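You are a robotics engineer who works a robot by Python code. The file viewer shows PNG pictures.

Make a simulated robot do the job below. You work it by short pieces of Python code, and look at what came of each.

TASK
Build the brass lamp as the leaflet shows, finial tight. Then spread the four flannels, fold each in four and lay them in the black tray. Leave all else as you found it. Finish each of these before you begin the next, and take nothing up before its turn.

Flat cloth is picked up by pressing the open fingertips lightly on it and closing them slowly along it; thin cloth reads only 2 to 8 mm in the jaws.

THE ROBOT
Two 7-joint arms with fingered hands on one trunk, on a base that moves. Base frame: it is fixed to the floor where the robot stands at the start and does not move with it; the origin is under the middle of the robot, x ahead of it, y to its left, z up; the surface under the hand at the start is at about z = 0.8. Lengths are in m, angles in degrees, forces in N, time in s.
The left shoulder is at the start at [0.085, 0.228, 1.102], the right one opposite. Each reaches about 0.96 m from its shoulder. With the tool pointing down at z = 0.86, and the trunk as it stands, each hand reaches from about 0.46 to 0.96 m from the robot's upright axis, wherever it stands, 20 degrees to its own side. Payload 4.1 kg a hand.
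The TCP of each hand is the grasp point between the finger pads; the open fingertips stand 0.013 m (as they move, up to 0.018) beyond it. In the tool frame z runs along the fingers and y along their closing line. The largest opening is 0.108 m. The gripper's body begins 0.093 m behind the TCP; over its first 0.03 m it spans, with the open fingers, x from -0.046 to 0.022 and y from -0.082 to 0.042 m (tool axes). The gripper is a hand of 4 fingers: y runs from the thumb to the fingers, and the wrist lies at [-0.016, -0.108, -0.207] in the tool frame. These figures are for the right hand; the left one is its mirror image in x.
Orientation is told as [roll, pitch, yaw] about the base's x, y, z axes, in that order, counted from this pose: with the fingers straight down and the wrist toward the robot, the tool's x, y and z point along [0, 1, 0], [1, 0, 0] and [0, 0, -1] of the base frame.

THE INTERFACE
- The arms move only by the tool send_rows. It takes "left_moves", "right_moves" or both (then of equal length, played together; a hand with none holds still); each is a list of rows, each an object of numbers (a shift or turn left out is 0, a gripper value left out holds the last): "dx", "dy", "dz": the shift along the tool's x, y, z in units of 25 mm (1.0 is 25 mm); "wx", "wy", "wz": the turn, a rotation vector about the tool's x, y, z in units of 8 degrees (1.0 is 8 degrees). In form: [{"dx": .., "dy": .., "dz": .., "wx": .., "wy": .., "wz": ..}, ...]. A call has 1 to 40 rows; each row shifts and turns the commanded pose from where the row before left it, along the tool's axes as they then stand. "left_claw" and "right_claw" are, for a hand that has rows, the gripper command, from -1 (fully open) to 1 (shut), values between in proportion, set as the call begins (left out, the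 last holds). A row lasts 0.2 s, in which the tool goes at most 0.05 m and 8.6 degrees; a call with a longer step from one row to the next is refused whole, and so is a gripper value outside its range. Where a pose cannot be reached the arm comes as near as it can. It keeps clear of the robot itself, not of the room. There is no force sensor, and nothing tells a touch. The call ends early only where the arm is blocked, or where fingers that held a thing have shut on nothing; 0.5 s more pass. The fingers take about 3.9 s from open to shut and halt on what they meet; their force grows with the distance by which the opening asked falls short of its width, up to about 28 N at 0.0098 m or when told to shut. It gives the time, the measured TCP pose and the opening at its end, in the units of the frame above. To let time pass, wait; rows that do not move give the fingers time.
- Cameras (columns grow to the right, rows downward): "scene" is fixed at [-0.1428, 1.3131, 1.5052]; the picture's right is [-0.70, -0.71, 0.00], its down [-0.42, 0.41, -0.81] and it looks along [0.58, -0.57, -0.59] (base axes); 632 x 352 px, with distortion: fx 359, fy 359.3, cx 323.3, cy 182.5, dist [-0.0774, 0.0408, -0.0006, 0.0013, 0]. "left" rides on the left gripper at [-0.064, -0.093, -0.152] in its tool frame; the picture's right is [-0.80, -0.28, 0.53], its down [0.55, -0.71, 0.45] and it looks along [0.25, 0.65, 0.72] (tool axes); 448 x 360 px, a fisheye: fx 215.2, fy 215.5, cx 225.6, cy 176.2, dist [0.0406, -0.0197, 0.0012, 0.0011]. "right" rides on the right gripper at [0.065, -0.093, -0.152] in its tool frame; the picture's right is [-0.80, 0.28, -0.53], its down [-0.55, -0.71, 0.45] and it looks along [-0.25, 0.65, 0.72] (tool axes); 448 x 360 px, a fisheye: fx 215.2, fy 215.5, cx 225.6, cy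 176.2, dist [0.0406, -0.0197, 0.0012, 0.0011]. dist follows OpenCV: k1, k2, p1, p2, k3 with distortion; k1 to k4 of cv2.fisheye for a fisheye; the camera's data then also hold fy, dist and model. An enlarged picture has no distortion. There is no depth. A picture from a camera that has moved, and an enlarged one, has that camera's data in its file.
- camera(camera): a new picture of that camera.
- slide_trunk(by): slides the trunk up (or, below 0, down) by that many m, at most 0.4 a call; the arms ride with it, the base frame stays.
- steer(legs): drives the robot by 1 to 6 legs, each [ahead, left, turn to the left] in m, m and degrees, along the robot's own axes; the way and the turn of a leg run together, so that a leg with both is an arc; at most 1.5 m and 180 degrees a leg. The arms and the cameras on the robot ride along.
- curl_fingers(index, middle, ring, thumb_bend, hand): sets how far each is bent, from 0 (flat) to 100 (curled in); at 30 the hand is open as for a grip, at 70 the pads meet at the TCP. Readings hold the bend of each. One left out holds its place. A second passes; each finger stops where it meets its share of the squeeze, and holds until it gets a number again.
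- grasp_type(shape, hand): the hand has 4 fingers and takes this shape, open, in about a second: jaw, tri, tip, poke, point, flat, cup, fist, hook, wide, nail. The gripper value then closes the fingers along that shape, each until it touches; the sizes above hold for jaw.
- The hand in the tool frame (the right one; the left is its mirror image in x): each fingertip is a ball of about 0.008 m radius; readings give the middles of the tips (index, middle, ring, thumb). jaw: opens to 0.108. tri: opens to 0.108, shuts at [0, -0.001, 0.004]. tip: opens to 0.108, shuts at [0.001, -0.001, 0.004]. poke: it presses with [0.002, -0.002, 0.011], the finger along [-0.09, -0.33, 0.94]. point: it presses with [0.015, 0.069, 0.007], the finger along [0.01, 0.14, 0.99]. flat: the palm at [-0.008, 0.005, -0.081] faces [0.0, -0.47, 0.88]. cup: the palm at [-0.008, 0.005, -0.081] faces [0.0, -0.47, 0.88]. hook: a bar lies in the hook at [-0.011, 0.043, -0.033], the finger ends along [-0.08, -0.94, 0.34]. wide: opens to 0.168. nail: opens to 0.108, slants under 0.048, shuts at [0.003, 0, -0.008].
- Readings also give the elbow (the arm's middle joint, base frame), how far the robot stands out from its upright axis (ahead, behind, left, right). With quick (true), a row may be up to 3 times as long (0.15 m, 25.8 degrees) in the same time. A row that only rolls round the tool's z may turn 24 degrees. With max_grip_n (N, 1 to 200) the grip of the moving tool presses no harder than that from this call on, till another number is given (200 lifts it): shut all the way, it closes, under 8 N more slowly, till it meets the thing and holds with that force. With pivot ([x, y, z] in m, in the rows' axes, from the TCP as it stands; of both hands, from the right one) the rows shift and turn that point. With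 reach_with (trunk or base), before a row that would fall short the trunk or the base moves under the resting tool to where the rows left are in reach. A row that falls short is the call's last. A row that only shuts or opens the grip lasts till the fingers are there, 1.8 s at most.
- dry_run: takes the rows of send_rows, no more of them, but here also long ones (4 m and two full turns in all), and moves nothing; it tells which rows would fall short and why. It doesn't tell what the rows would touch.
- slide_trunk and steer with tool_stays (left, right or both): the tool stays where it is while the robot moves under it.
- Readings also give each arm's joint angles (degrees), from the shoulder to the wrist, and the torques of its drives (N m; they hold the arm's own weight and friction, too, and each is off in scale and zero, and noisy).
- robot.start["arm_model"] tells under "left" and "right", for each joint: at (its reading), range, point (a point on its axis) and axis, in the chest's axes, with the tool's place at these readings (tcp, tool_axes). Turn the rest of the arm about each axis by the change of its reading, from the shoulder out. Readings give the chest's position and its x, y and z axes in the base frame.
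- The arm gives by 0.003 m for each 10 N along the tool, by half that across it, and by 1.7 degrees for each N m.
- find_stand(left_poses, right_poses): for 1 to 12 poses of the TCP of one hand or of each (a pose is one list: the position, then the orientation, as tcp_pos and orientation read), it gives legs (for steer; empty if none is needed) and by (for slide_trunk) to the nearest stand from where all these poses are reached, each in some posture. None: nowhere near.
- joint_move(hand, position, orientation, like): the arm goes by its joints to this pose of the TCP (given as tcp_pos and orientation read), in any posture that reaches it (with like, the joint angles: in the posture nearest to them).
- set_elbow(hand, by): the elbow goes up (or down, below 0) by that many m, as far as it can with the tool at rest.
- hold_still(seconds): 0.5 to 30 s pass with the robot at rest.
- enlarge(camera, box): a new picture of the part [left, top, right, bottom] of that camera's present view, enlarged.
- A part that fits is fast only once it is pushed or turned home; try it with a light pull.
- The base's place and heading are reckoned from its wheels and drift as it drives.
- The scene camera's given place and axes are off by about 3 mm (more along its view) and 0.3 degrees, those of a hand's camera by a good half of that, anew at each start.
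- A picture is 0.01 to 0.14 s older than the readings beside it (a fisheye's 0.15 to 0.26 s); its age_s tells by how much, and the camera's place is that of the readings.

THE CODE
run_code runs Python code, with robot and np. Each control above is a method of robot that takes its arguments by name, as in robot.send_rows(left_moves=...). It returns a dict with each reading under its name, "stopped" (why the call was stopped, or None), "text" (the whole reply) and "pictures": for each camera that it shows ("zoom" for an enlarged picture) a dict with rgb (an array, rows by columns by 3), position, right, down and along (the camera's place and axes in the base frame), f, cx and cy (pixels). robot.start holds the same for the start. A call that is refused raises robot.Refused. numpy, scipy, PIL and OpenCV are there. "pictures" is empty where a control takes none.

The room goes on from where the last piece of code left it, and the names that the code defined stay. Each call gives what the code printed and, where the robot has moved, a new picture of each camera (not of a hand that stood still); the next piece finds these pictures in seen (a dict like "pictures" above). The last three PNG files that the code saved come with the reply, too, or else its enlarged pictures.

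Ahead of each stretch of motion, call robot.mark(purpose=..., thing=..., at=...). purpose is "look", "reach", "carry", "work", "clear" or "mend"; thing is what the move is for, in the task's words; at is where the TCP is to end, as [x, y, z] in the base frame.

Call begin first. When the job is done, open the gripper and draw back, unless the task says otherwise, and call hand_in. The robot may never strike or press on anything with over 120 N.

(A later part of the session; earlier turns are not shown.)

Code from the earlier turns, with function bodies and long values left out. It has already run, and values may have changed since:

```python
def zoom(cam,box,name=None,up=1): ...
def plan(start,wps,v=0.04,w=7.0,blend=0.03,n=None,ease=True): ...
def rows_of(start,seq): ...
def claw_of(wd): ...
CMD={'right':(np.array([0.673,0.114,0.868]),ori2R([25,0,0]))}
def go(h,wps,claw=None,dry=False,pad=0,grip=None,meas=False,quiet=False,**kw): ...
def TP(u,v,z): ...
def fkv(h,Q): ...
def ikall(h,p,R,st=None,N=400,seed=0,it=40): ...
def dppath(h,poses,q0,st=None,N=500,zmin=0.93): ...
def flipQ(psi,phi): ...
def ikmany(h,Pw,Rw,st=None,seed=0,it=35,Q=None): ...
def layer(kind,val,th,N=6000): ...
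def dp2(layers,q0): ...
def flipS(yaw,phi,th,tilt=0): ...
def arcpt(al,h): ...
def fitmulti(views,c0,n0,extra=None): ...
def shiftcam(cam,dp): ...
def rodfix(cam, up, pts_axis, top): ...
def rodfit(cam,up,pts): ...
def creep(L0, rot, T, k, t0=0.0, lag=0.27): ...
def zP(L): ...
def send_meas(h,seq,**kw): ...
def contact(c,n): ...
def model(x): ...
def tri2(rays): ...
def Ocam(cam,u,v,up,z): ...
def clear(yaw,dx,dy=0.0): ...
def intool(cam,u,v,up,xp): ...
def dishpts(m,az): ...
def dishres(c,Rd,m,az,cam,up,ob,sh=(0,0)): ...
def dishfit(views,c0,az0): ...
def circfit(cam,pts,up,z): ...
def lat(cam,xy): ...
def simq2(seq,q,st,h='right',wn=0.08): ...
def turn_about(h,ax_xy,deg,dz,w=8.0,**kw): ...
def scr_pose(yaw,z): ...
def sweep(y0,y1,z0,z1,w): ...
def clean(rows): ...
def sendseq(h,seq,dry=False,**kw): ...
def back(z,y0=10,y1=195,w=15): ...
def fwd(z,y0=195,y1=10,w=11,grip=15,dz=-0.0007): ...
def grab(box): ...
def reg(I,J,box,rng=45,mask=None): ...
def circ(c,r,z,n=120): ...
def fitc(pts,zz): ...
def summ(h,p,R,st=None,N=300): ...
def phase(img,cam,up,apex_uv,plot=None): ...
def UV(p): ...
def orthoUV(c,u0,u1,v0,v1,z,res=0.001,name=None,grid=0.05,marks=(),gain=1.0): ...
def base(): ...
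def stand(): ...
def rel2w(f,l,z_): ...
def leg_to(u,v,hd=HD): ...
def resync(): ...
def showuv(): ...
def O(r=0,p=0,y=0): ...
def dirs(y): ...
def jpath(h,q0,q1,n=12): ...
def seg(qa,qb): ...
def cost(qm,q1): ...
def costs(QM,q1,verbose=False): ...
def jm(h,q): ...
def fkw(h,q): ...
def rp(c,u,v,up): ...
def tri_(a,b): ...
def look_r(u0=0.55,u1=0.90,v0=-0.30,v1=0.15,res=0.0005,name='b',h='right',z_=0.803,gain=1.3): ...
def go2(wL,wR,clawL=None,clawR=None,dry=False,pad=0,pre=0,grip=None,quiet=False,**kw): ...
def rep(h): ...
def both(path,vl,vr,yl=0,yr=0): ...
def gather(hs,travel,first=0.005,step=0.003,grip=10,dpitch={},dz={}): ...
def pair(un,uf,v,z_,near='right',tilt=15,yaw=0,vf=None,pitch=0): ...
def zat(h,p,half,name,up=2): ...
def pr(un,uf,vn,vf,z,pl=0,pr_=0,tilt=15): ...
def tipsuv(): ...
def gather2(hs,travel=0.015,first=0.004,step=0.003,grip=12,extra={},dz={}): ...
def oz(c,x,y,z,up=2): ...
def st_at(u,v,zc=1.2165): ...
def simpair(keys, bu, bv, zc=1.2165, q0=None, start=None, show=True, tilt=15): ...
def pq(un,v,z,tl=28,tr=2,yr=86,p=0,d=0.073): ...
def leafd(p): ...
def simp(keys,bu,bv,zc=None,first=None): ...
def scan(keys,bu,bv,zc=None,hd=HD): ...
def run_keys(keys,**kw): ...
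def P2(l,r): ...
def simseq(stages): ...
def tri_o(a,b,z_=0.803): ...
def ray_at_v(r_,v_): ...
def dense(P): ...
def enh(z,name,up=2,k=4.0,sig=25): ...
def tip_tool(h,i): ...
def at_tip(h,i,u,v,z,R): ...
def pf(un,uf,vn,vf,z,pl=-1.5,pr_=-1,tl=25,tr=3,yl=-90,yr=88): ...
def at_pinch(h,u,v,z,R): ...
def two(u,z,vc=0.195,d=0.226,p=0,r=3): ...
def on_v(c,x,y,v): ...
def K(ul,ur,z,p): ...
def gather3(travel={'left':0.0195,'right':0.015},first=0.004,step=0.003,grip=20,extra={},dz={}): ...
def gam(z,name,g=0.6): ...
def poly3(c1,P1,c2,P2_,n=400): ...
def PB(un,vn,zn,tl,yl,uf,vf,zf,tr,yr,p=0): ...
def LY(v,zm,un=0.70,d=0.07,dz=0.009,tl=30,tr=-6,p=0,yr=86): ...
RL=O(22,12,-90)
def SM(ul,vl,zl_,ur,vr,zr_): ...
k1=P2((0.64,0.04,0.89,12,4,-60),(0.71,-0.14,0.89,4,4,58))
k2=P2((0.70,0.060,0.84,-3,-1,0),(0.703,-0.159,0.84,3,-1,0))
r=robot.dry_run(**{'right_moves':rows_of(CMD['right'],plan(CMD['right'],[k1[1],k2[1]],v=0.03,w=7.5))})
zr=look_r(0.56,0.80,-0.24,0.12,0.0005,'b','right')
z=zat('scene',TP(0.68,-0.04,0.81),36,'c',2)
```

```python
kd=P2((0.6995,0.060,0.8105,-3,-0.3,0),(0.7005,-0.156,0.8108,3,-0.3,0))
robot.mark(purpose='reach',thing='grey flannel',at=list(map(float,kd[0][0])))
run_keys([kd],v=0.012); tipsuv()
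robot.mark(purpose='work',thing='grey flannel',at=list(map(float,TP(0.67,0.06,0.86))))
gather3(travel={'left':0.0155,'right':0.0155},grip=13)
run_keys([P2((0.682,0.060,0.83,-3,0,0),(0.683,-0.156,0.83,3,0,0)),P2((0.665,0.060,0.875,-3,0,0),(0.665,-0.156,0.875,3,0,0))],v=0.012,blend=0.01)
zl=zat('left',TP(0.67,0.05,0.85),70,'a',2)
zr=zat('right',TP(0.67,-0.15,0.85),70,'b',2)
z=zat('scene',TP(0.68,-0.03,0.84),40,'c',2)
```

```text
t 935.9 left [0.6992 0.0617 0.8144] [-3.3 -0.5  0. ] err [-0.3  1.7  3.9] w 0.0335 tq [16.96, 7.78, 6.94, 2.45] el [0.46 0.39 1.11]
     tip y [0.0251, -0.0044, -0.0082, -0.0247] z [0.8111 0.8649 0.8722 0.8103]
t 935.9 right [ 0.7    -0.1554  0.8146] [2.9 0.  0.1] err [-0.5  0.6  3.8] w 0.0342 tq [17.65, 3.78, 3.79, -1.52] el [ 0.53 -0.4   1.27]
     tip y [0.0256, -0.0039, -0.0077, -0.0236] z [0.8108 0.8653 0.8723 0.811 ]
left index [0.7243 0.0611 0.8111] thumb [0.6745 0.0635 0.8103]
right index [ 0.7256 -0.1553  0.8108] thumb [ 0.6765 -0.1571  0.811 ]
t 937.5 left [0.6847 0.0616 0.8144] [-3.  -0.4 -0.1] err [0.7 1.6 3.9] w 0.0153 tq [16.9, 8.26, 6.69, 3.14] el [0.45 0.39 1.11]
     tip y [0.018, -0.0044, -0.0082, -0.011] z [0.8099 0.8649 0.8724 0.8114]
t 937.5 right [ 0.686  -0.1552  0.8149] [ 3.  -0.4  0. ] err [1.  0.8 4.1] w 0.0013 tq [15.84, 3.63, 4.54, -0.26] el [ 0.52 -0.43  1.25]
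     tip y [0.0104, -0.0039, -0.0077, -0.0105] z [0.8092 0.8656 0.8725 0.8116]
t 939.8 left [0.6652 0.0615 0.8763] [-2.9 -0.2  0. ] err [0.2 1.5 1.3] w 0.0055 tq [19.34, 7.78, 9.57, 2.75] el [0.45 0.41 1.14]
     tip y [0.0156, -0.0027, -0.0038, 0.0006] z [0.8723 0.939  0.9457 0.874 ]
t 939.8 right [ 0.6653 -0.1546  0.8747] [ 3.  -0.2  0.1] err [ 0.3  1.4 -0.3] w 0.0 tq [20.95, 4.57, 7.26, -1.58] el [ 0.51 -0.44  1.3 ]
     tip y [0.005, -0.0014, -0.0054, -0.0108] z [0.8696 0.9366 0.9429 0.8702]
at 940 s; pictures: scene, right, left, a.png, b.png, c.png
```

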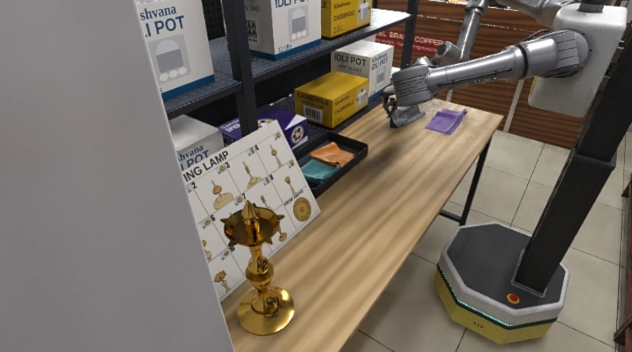

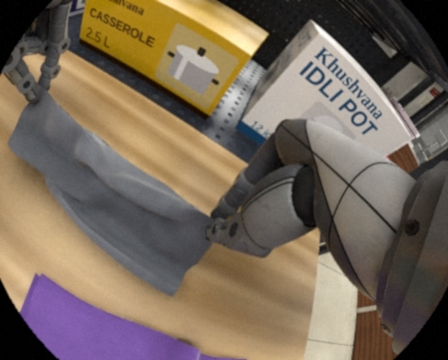

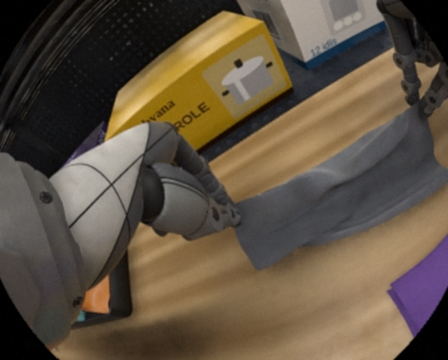

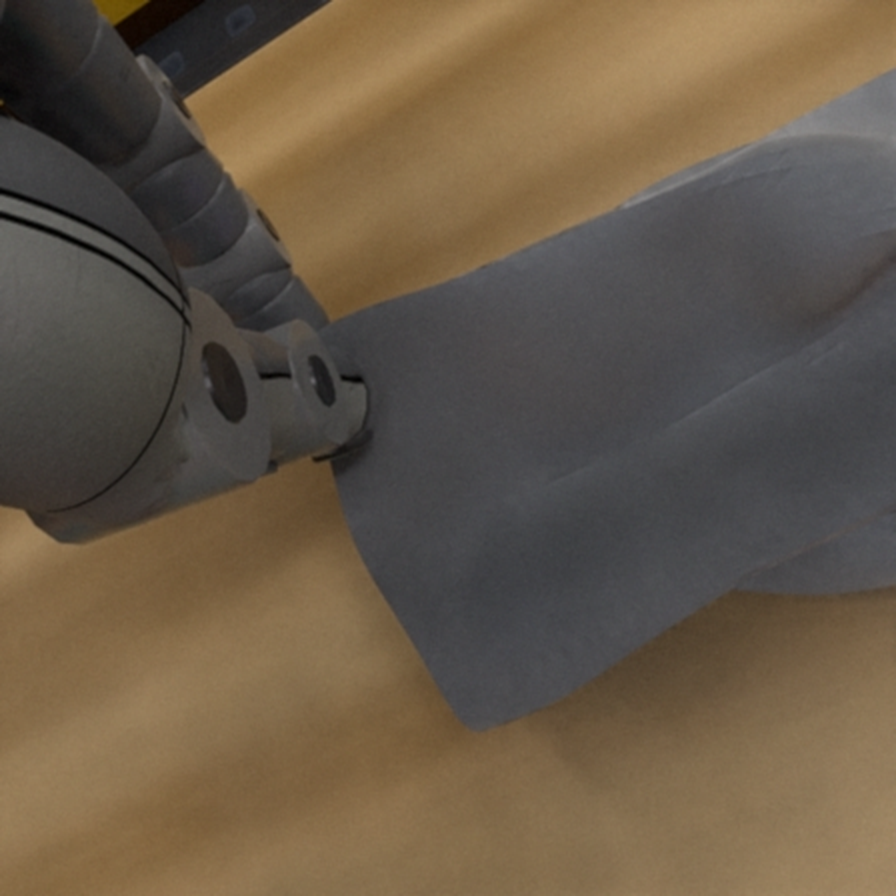

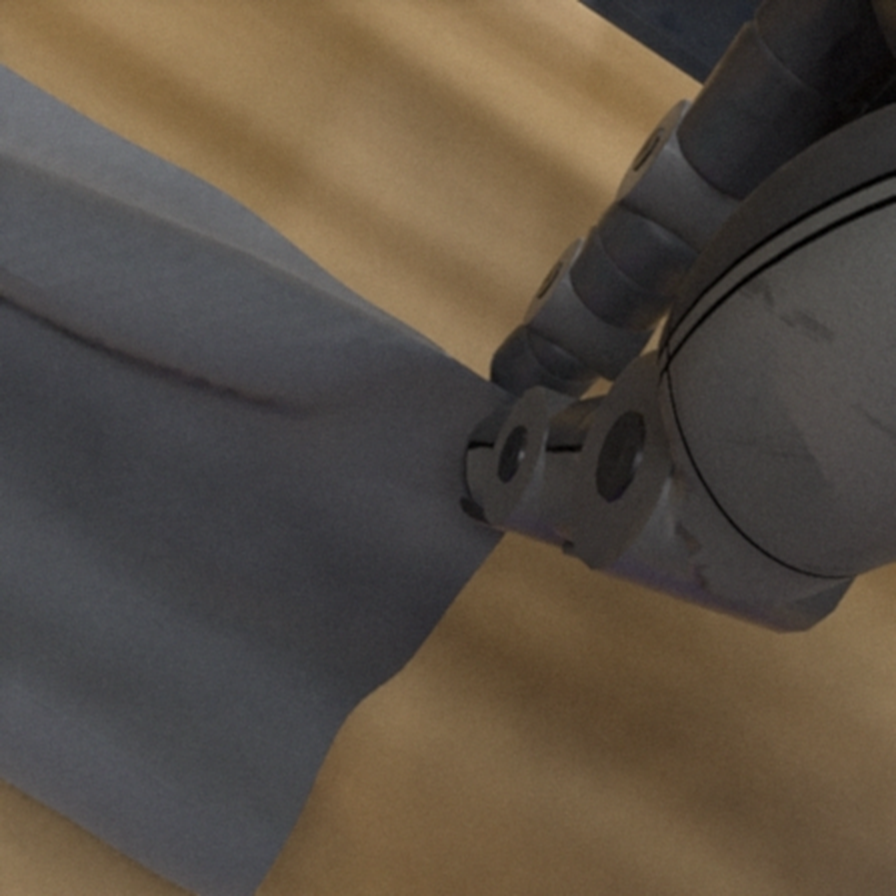

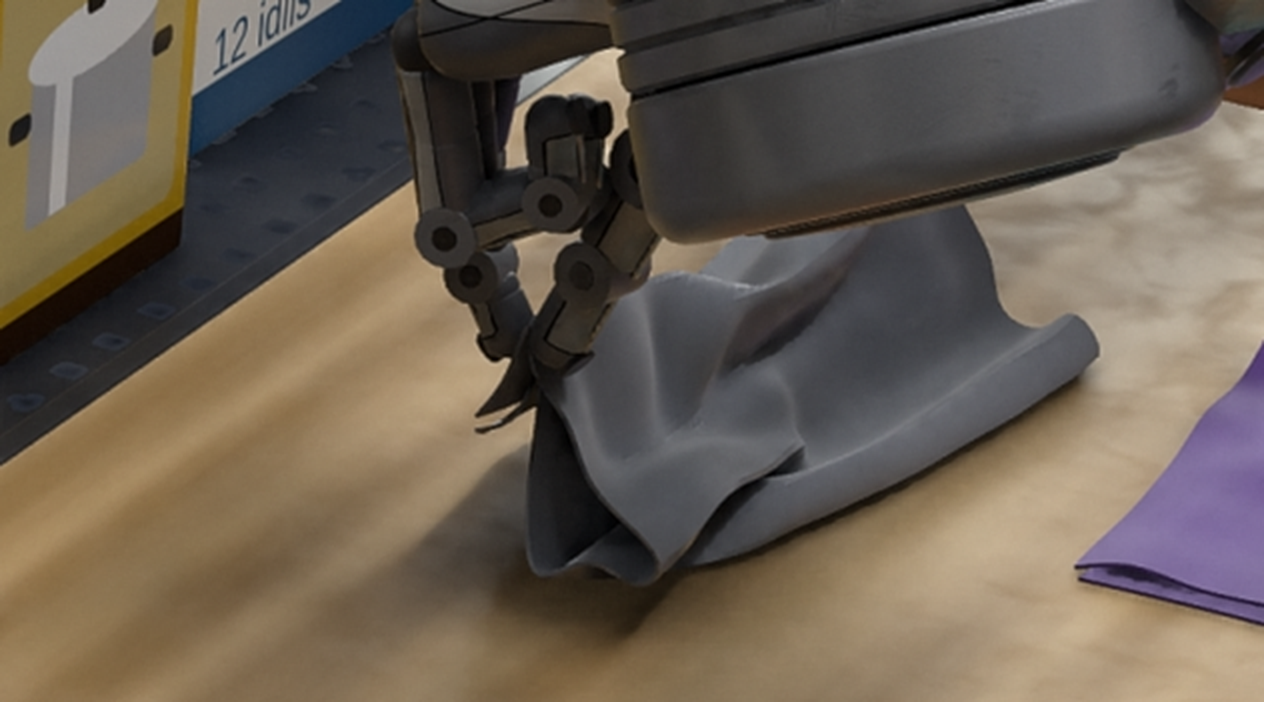

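```python
keys=[P2((0.676,0.060,0.835,-3,0,0),(0.680,-0.156,0.832,3,0,0)),P2((0.672,0.059,0.826,-3,0,0),(0.670,-0.156,0.823,3,0,0)),P2((0.664,0.058,0.826,-3,0,0),(0.645,-0.155,0.822,3,0,0))]
robot.mark(purpose='mend',thing='grey flannel',at=list(map(float,keys[-1][1][0])))
run_keys(keys,v=0.01,blend=0.006); tipsuv()
zl=zat('left',TP(0.66,-0.15,0.81),45,'a',2)
zr=zat('right',TP(0.65,-0.15,0.81),70,'b',2)
z=zat('scene',TP(0.67,-0.08,0.82),36,'c',2)
```

```text
t 942.7 left [0.6643 0.0595 0.8264] [-2.9 -0.1  0. ] err [0.3 1.5 0.4] w 0.0044 tq [18.54, 8.94, 9.48, 3.82] el [0.45 0.4  1.12]
     tip y [0.0149, -0.0025, -0.0038, 0.0006] z [0.8232 0.8898 0.8958 0.8241]
t 942.7 right [ 0.6452 -0.1543  0.821 ] [ 3.  -0.2  0.1] err [ 0.2  0.7 -1. ] w 0.0 tq [20.33, 5.57, 7.39, 0.07] el [ 0.51 -0.45  1.24]
     tip y [0.005, -0.0014, -0.0054, -0.0108] z [0.8159 0.8829 0.8892 0.8165]
left index [0.6793 0.0581 0.8232] thumb [0.665  0.056  0.8241]
right index [ 0.6502 -0.1519  0.8159] thumb [ 0.6344 -0.1534  0.8165]
at 943 s; pictures: scene, right, left, a.png, b.png, c.png
```

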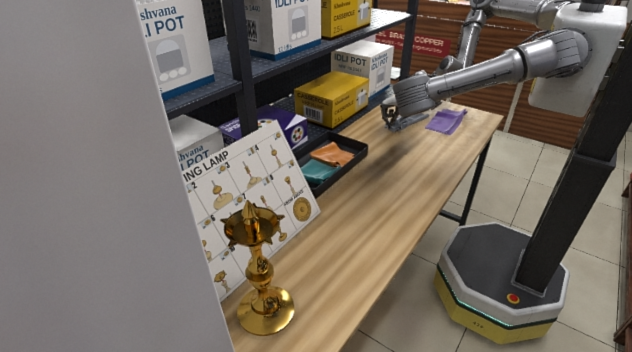

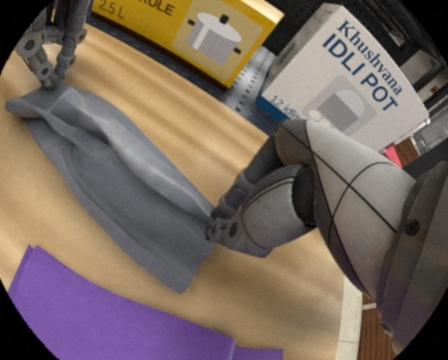

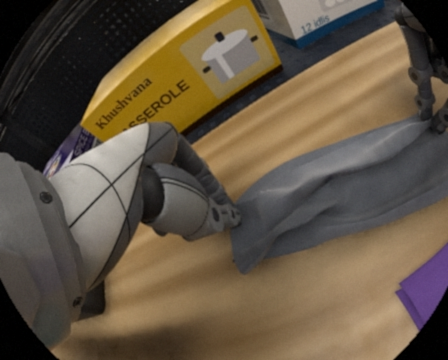

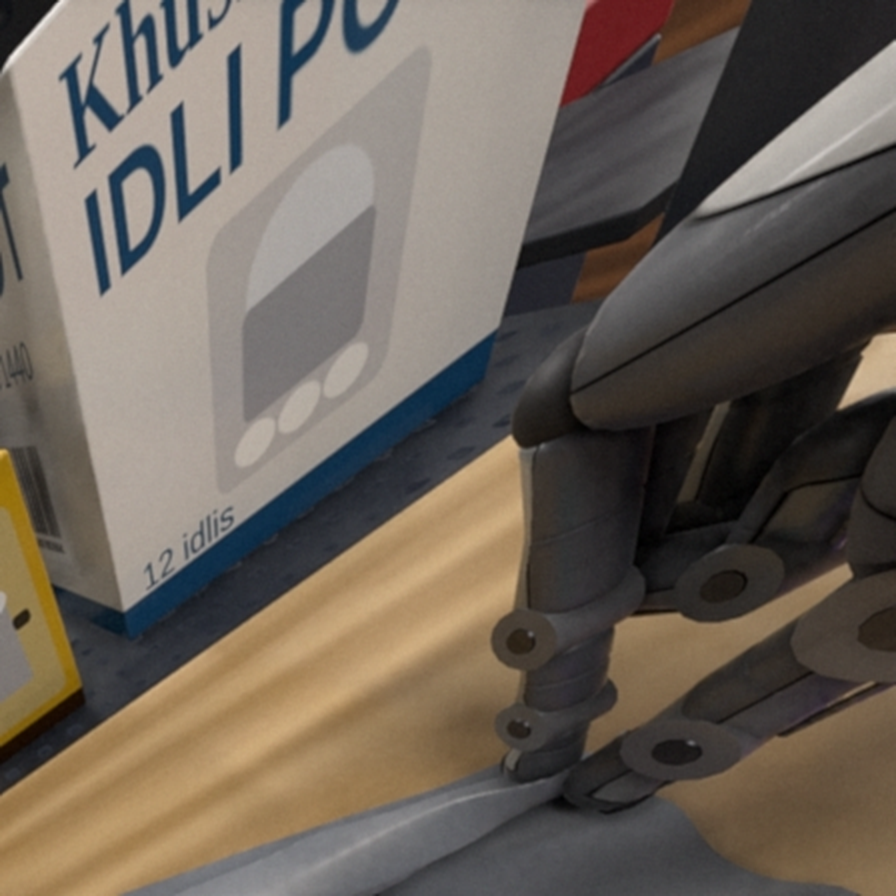

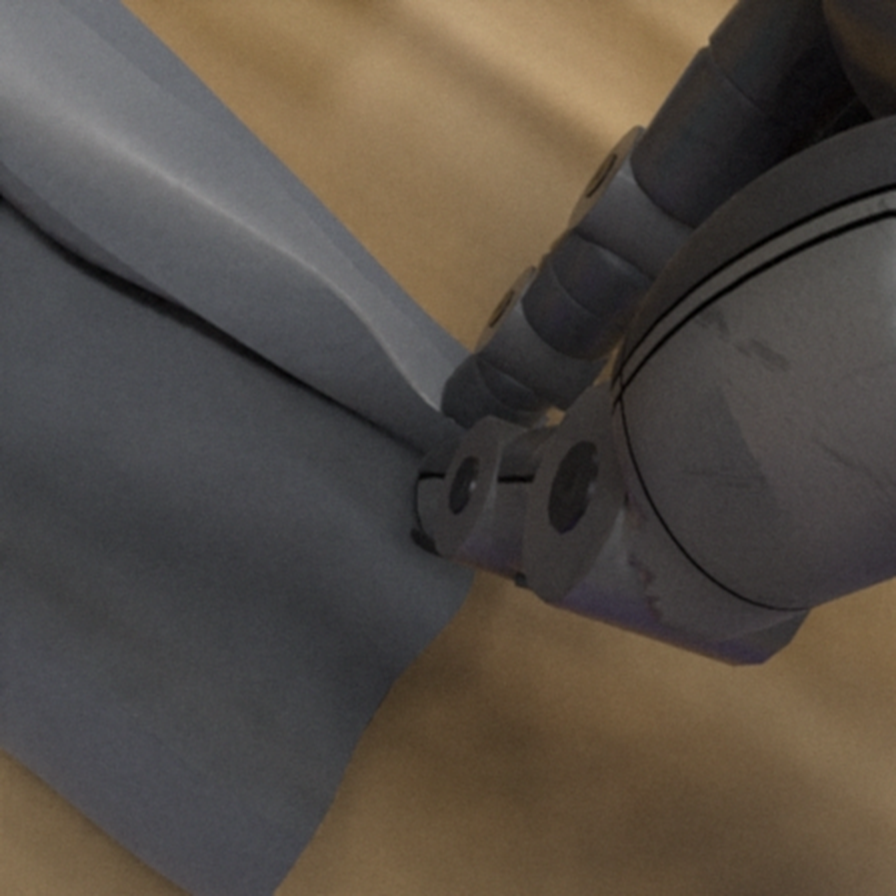

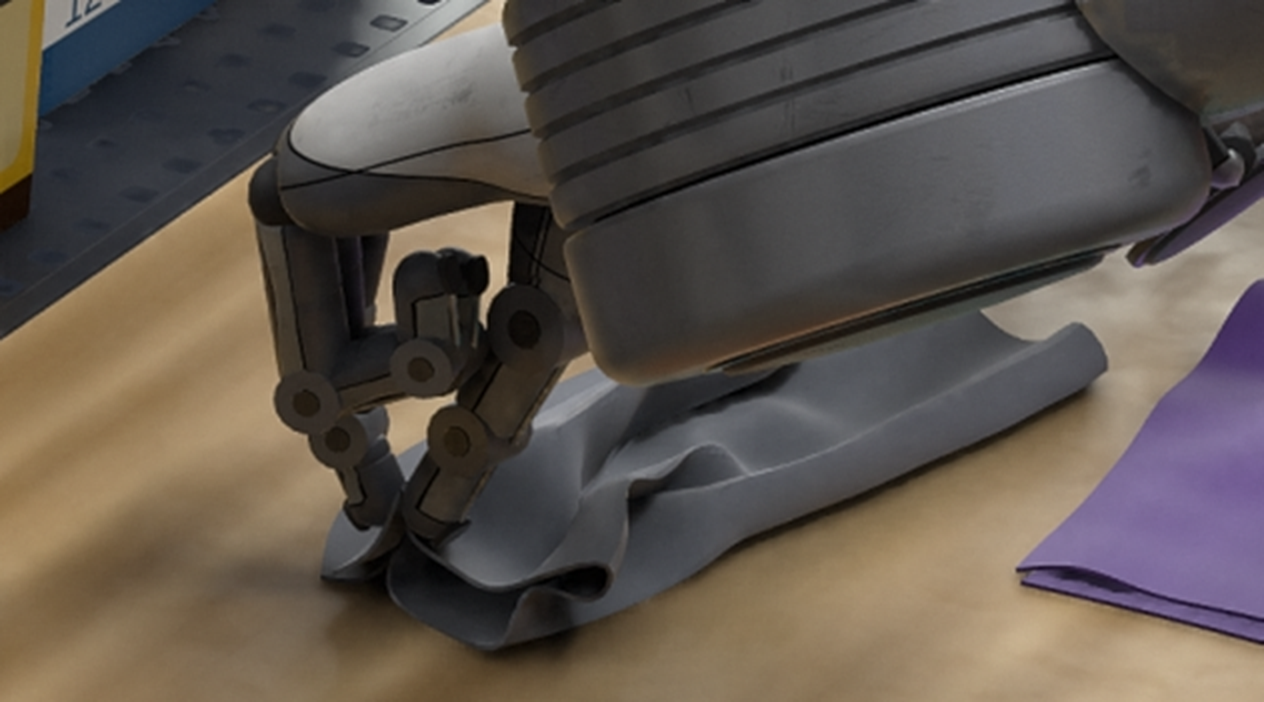

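```python
zl=look_r(0.54,0.76,-0.24,0.12,0.0005,'a','left',gain=1.7)
zr=look_r(0.54,0.76,-0.24,0.12,0.0005,'b','right',gain=1.7)
zz=zoom('left',[380,95,448,165],None); gam(zz,'c',0.6)
```

```text
at 943 s; pictures: a.png, b.png, c.png
```

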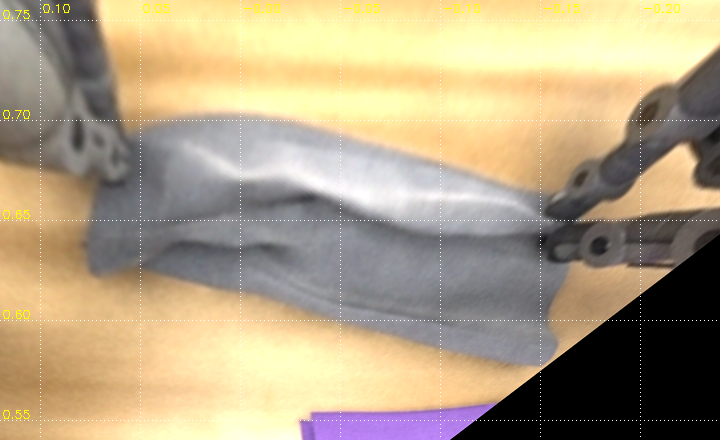

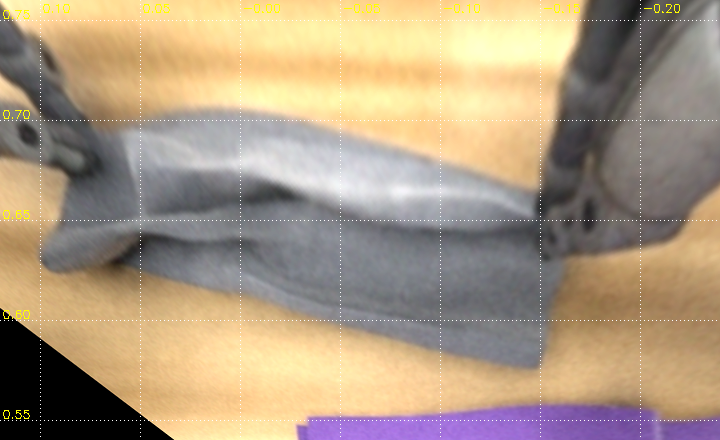

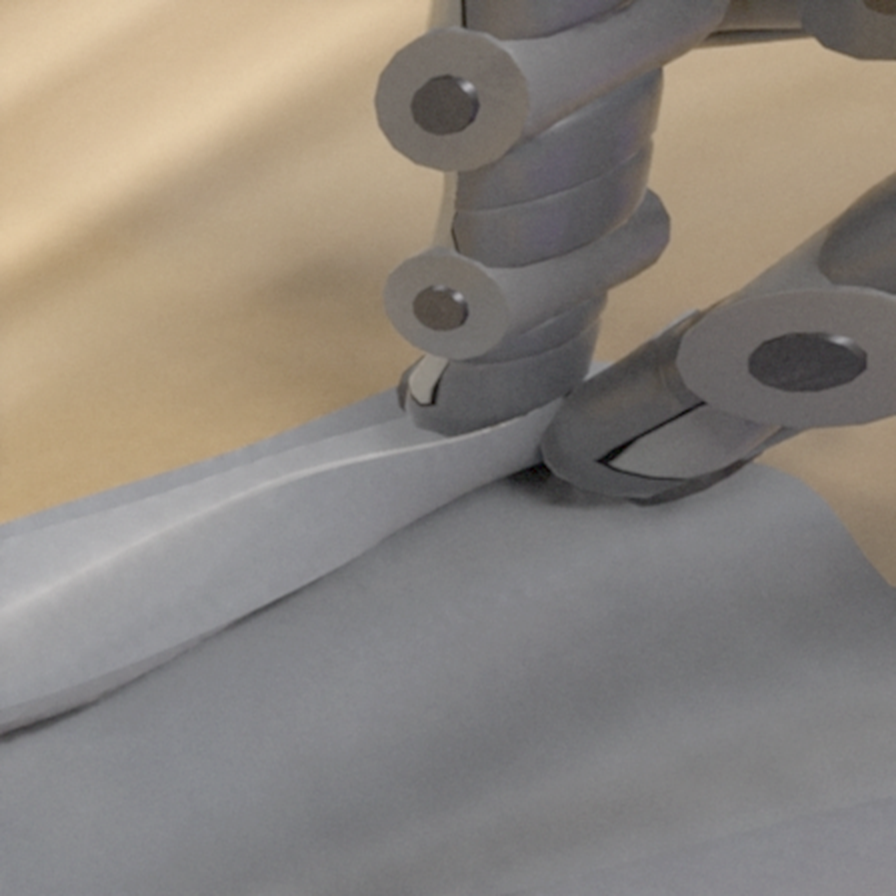

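```python
kR0=(TP(0.647,-0.156,0.826),O(3,0,0))
kL=[(TP(0.665,0.055,0.89),O(0,0,0)),(TP(0.655,0.02,0.99),O(14,0,0)),(TP(0.65,0.01,1.075),O(25,0,0))]
kR=[(TP(0.645,-0.17,0.86),O(10,0,0)),(TP(0.635,-0.19,0.875),O(24,0,0)),(TP(0.63,-0.175,0.875),O(35,0,0))]
simseq([(0.0674,-0.0601,list(zip(kL,kR)))])
if go2(kL,kR,v=0.025,blend=0.02,dry=True):
    robot.mark(purpose='mend',thing='grey flannel',at=list(map(float,kL[-1][0])))
    go('right',[kR0],v=0.0015,claw=claw_of(0.04),quiet=True)
    go2(kL,kR,v=0.025,blend=0.02)
    showuv()
    zr=zat('right',TP(0.65,-0.02,0.90),90,'b',2)
    zl=zat('left',TP(0.65,-0.0,0.92),80,'a',2)
    z=zat('scene',TP(0.65,-0.0,0.93),62,'c',2)
```

```text
base 0.0674 -0.0601
   left [0.665 0.055 0.89 ] e 0.000 m 21 q [ 61.  50. -83. 123.  29. -79.  95.] el [0.46 0.4  1.14] wr [0.56 0.07 1.1 ]
   left [0.655 0.02  0.99 ] e 0.000 m 18 q [ 83.  44. -88. 126.  47. -95.  98.] el [0.52 0.32 1.25] wr [ 0.55 -0.01  1.19]
   left [0.65  0.01  1.075] e 0.000 m 17 q [107.  41. -98. 125.  67. -93.  98.] el [0.51 0.26 1.38] wr [ 0.54 -0.06  1.27]
   right [ 0.645 -0.17   0.86 ] e 0.000 m 20 q [  69.   54. -100.  124.   20.  -62.  114.] el [ 0.46 -0.53  1.18] wr [ 0.54 -0.22  1.06]
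   right [ 0.635 -0.19   0.875] e 0.000 m 18 q [ 53.  63. -85. 126.  16. -49. 110.] el [ 0.39 -0.59  1.14] wr [ 0.53 -0.29  1.06]
   right [ 0.63  -0.175  0.875] e 0.000 m 19 q [ 41.  61. -73. 124.  14. -41. 109.] el [ 0.36 -0.6   1.09] wr [ 0.52 -0.31  1.04]
12 rows: every row is in reach
err mm [-0.3  0.9 -0.4] deg [ 0.04 -0.2   0.1 ] torq [20.18, 5.09, 7.5, -0.38, -0.99, -0.31, 0.06]
t 948.4 left [0.6499 0.0112 1.0754] [25.1  0.  -0.2] err [-0.1  1.2  0.4] w 0.0044 tq [20.95, 6.84, 9.3, -1.62] el [0.52 0.28 1.34]
     tip y [0.0149, -0.0025, -0.0038, 0.0006] z [1.0719 1.1375 1.1512 1.0717]
t 948.4 right [ 0.6297 -0.1757  0.8746] [34.8  0.   0.1] err [-0.3 -0.7 -0.4] w 0.0393 tq [17.09, 6.7, 8.44, 1.21] el [ 0.41 -0.58  1.2 ]
     tip y [0.0286, -0.0039, -0.0078, -0.0279] z [0.8705 0.9111 0.9081 0.8716]
t 948.4 base [ 0.0674 -0.0601] 10.8 chest z 1.2204
  left [0.6499 0.0112 1.0754] [25.1  0.  -0.2] w 0.0044 q [  99   41  -89  125   64 -102   95] el [0.52 0.28 1.34]
  right [ 0.6297 -0.1757  0.8746] [34.8  0.   0.1] w 0.0393 q [  67   66 -107  120   -9  -32  145] el [ 0.41 -0.58  1.2 ]
at 951 s; pictures: scene, right, left, b.png, a.png, c.png
```

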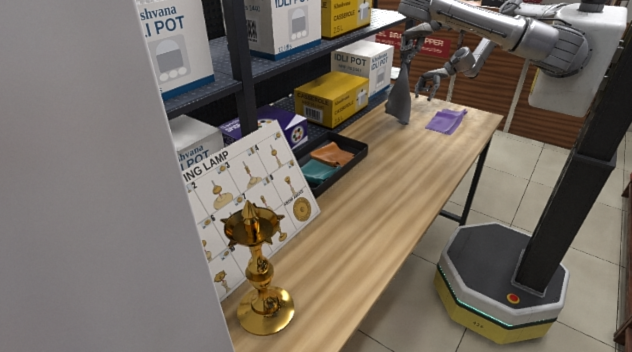

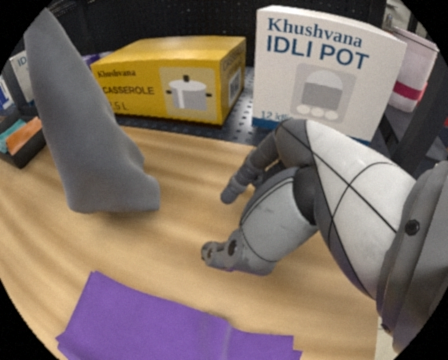

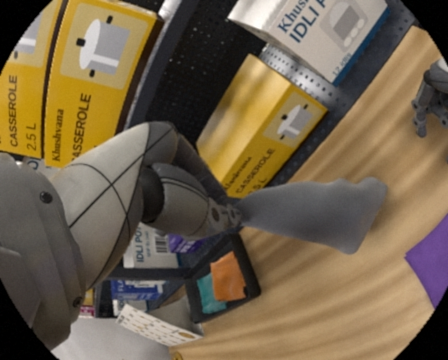

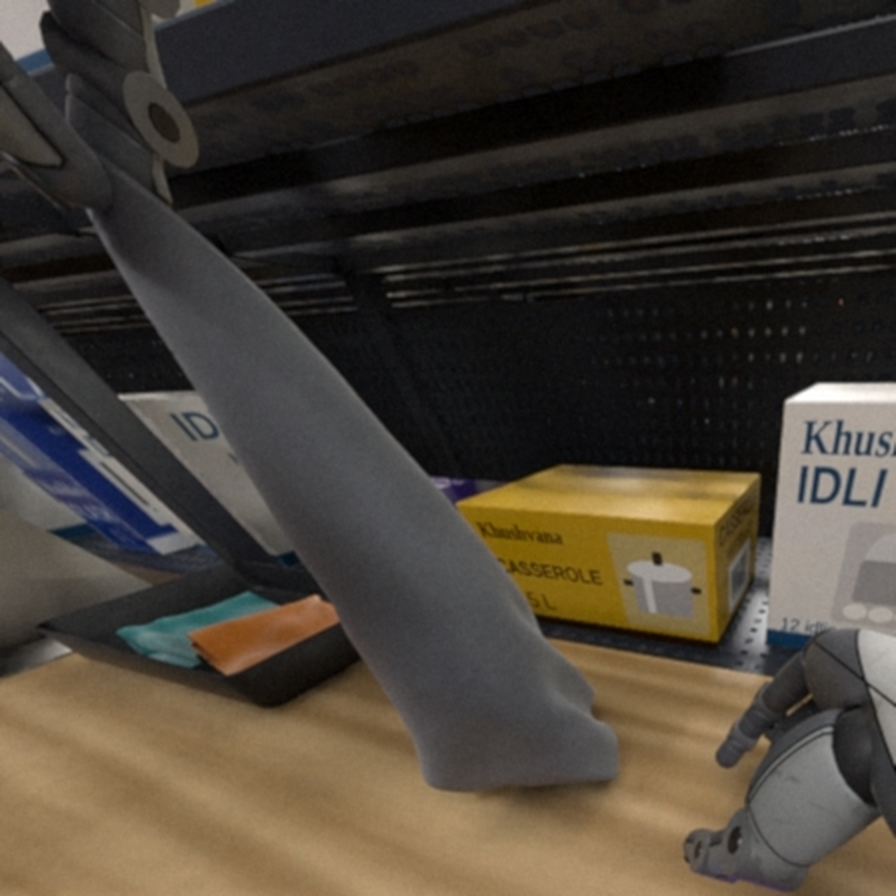

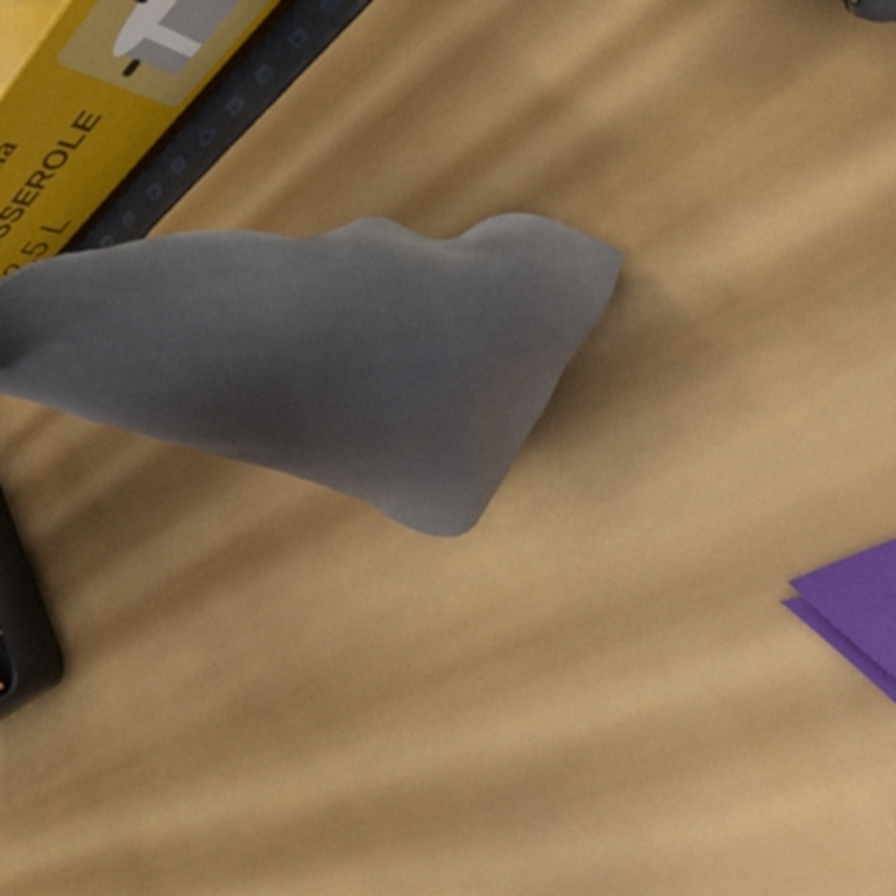

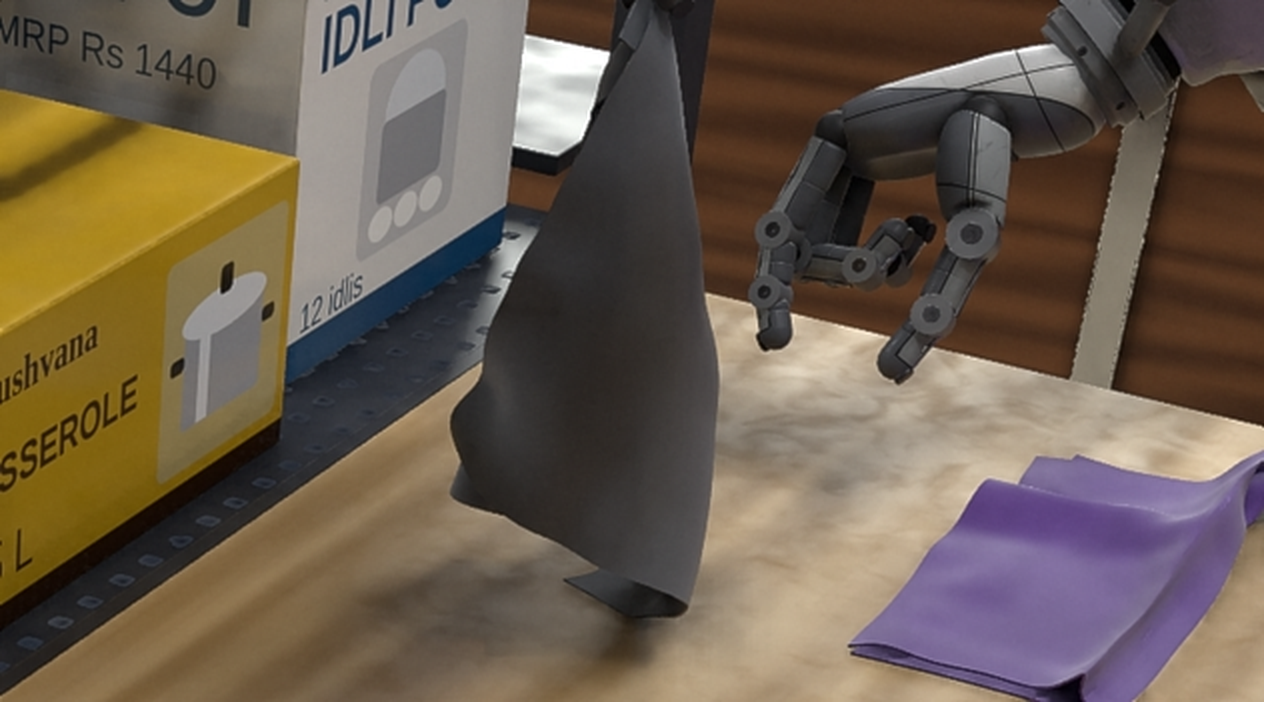

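```python
kL=[(TP(0.64,0.02,1.105),O(16,0,-30)),(TP(0.63,0.03,1.125),O(8,0,-80))]
if go('left',kL,dry=True,v=0.02,w=6) is not None:
    robot.mark(purpose='mend',thing='grey flannel',at=list(map(float,kL[-1][0])))
    go('left',kL,v=0.02,w=6,blend=0.01,quiet=True)
    showuv()
    zr=zat('right',TP(0.63,0.02,0.92),85,None,2); gam(zr,'b',0.7)
    zl=zat('left',TP(0.63,0.02,0.92),70,None,2); gam(zl,'a',0.7)
    z=zat('scene',TP(0.63,0.02,0.95),70,'c',2)
```

```text
15 rows: every row is in reach
left fingertips at the last pose, as now bent (base frame): [[0.617, 0.136, 1.122], [0.611, 0.153, 1.19], [0.627, 0.16, 1.2], [0.61, 0.148, 1.123]]
err mm [-0.8  2.5  0.3] deg [ 0.09  0.04 -0.1 ] torq [18.78, 6.38, 10.4, -1.95, -1.14, 1.12, 0.07]
t 954.6 base [ 0.0674 -0.0601] 10.8 chest z 1.2203
  left [0.6297 0.0326 1.1253] [  8.    0.1 -80.1] w 0.0039 q [ 94  68 -76 126 100 -48  -4] el [0.42 0.43 1.35]
  right [ 0.6297 -0.1746  0.8747] [34.7  0.   0.1] w 0.0393 q [  67   66 -107  120   -9  -32  145] el [ 0.41 -0.58  1.2 ]
at 956 s; pictures: scene, left, b.png, a.png, c.png
```

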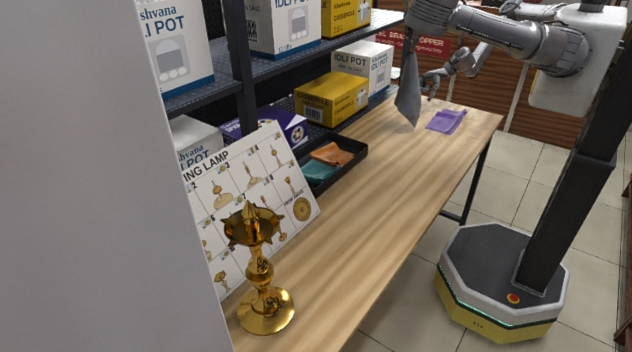

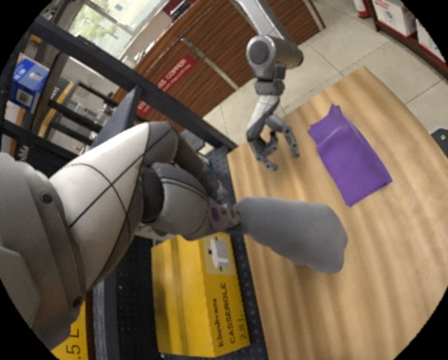

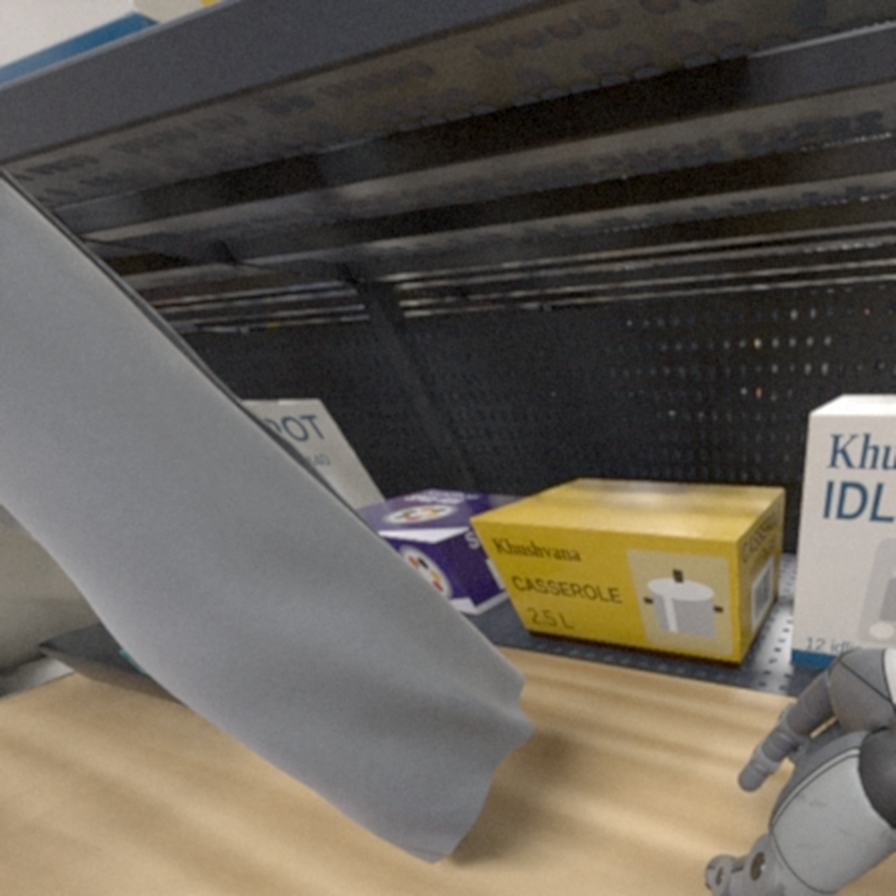

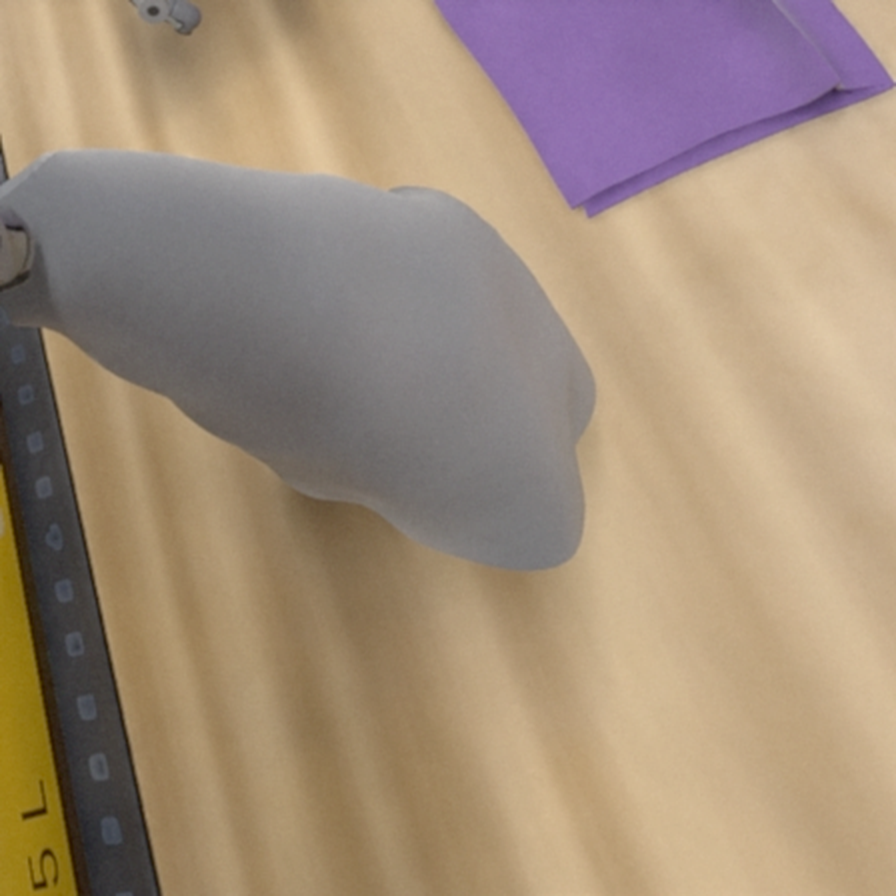

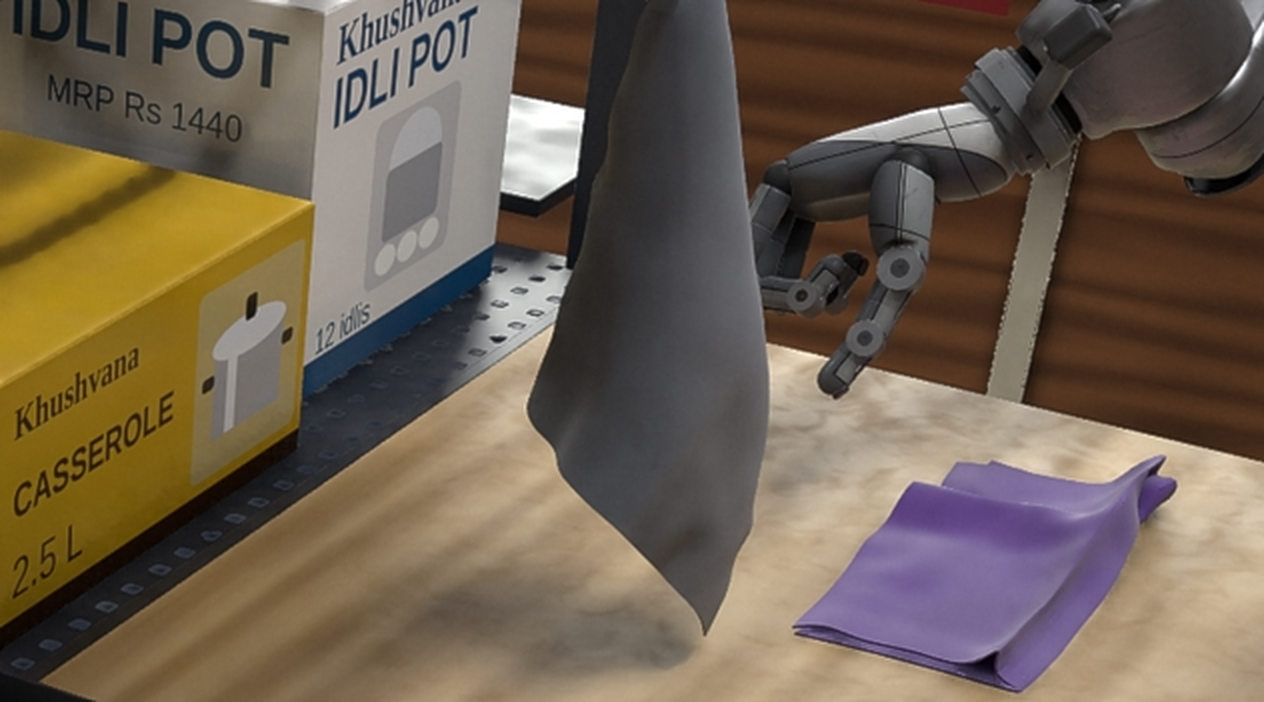

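```python
kL=[(TP(0.62,0.02,1.125),O(4,0,-148))]
r=go('left',kL,dry=True,v=0.02,w=6)
if 'every row' in r['text']:
    go('left',kL,v=0.02,w=6,quiet=True)
    showuv()
    zr=zat('right',TP(0.62,0.02,0.92),85,None,2); gam(zr,'b',0.7)
    zl=zat('left',TP(0.62,0.02,0.92),70,None,2); gam(zl,'a',0.7)
    z=zat('scene',TP(0.62,0.02,0.95),70,'c',2)
```

```text
13 rows: every row is in reach
left fingertips at the last pose, as now bent (base frame): [[0.593, 0.129, 1.121], [0.61, 0.137, 1.19], [0.622, 0.125, 1.198], [0.602, 0.14, 1.123]]
err mm [-0.7  1.5  0.7] deg [-0.15 -0.14  0.1 ] torq [23.79, 7.72, 9.55, -0.89, 0.18, 0.38, -0.02]
t 959.5 base [ 0.0674 -0.0601] 10.8 chest z 1.2206
  left [0.6196 0.0216 1.1257] [   4.2    0.  -147.9] w 0.0039 q [ 88  50 -62  97 135 -91 -78] el [0.5  0.35 1.3 ]
  right [ 0.6297 -0.175   0.8748] [34.8  0.   0.1] w 0.0393 q [  67   66 -107  120   -9  -32  145] el [ 0.41 -0.58  1.2 ]
at 961 s; pictures: scene, left, b.png, a.png, c.png
```

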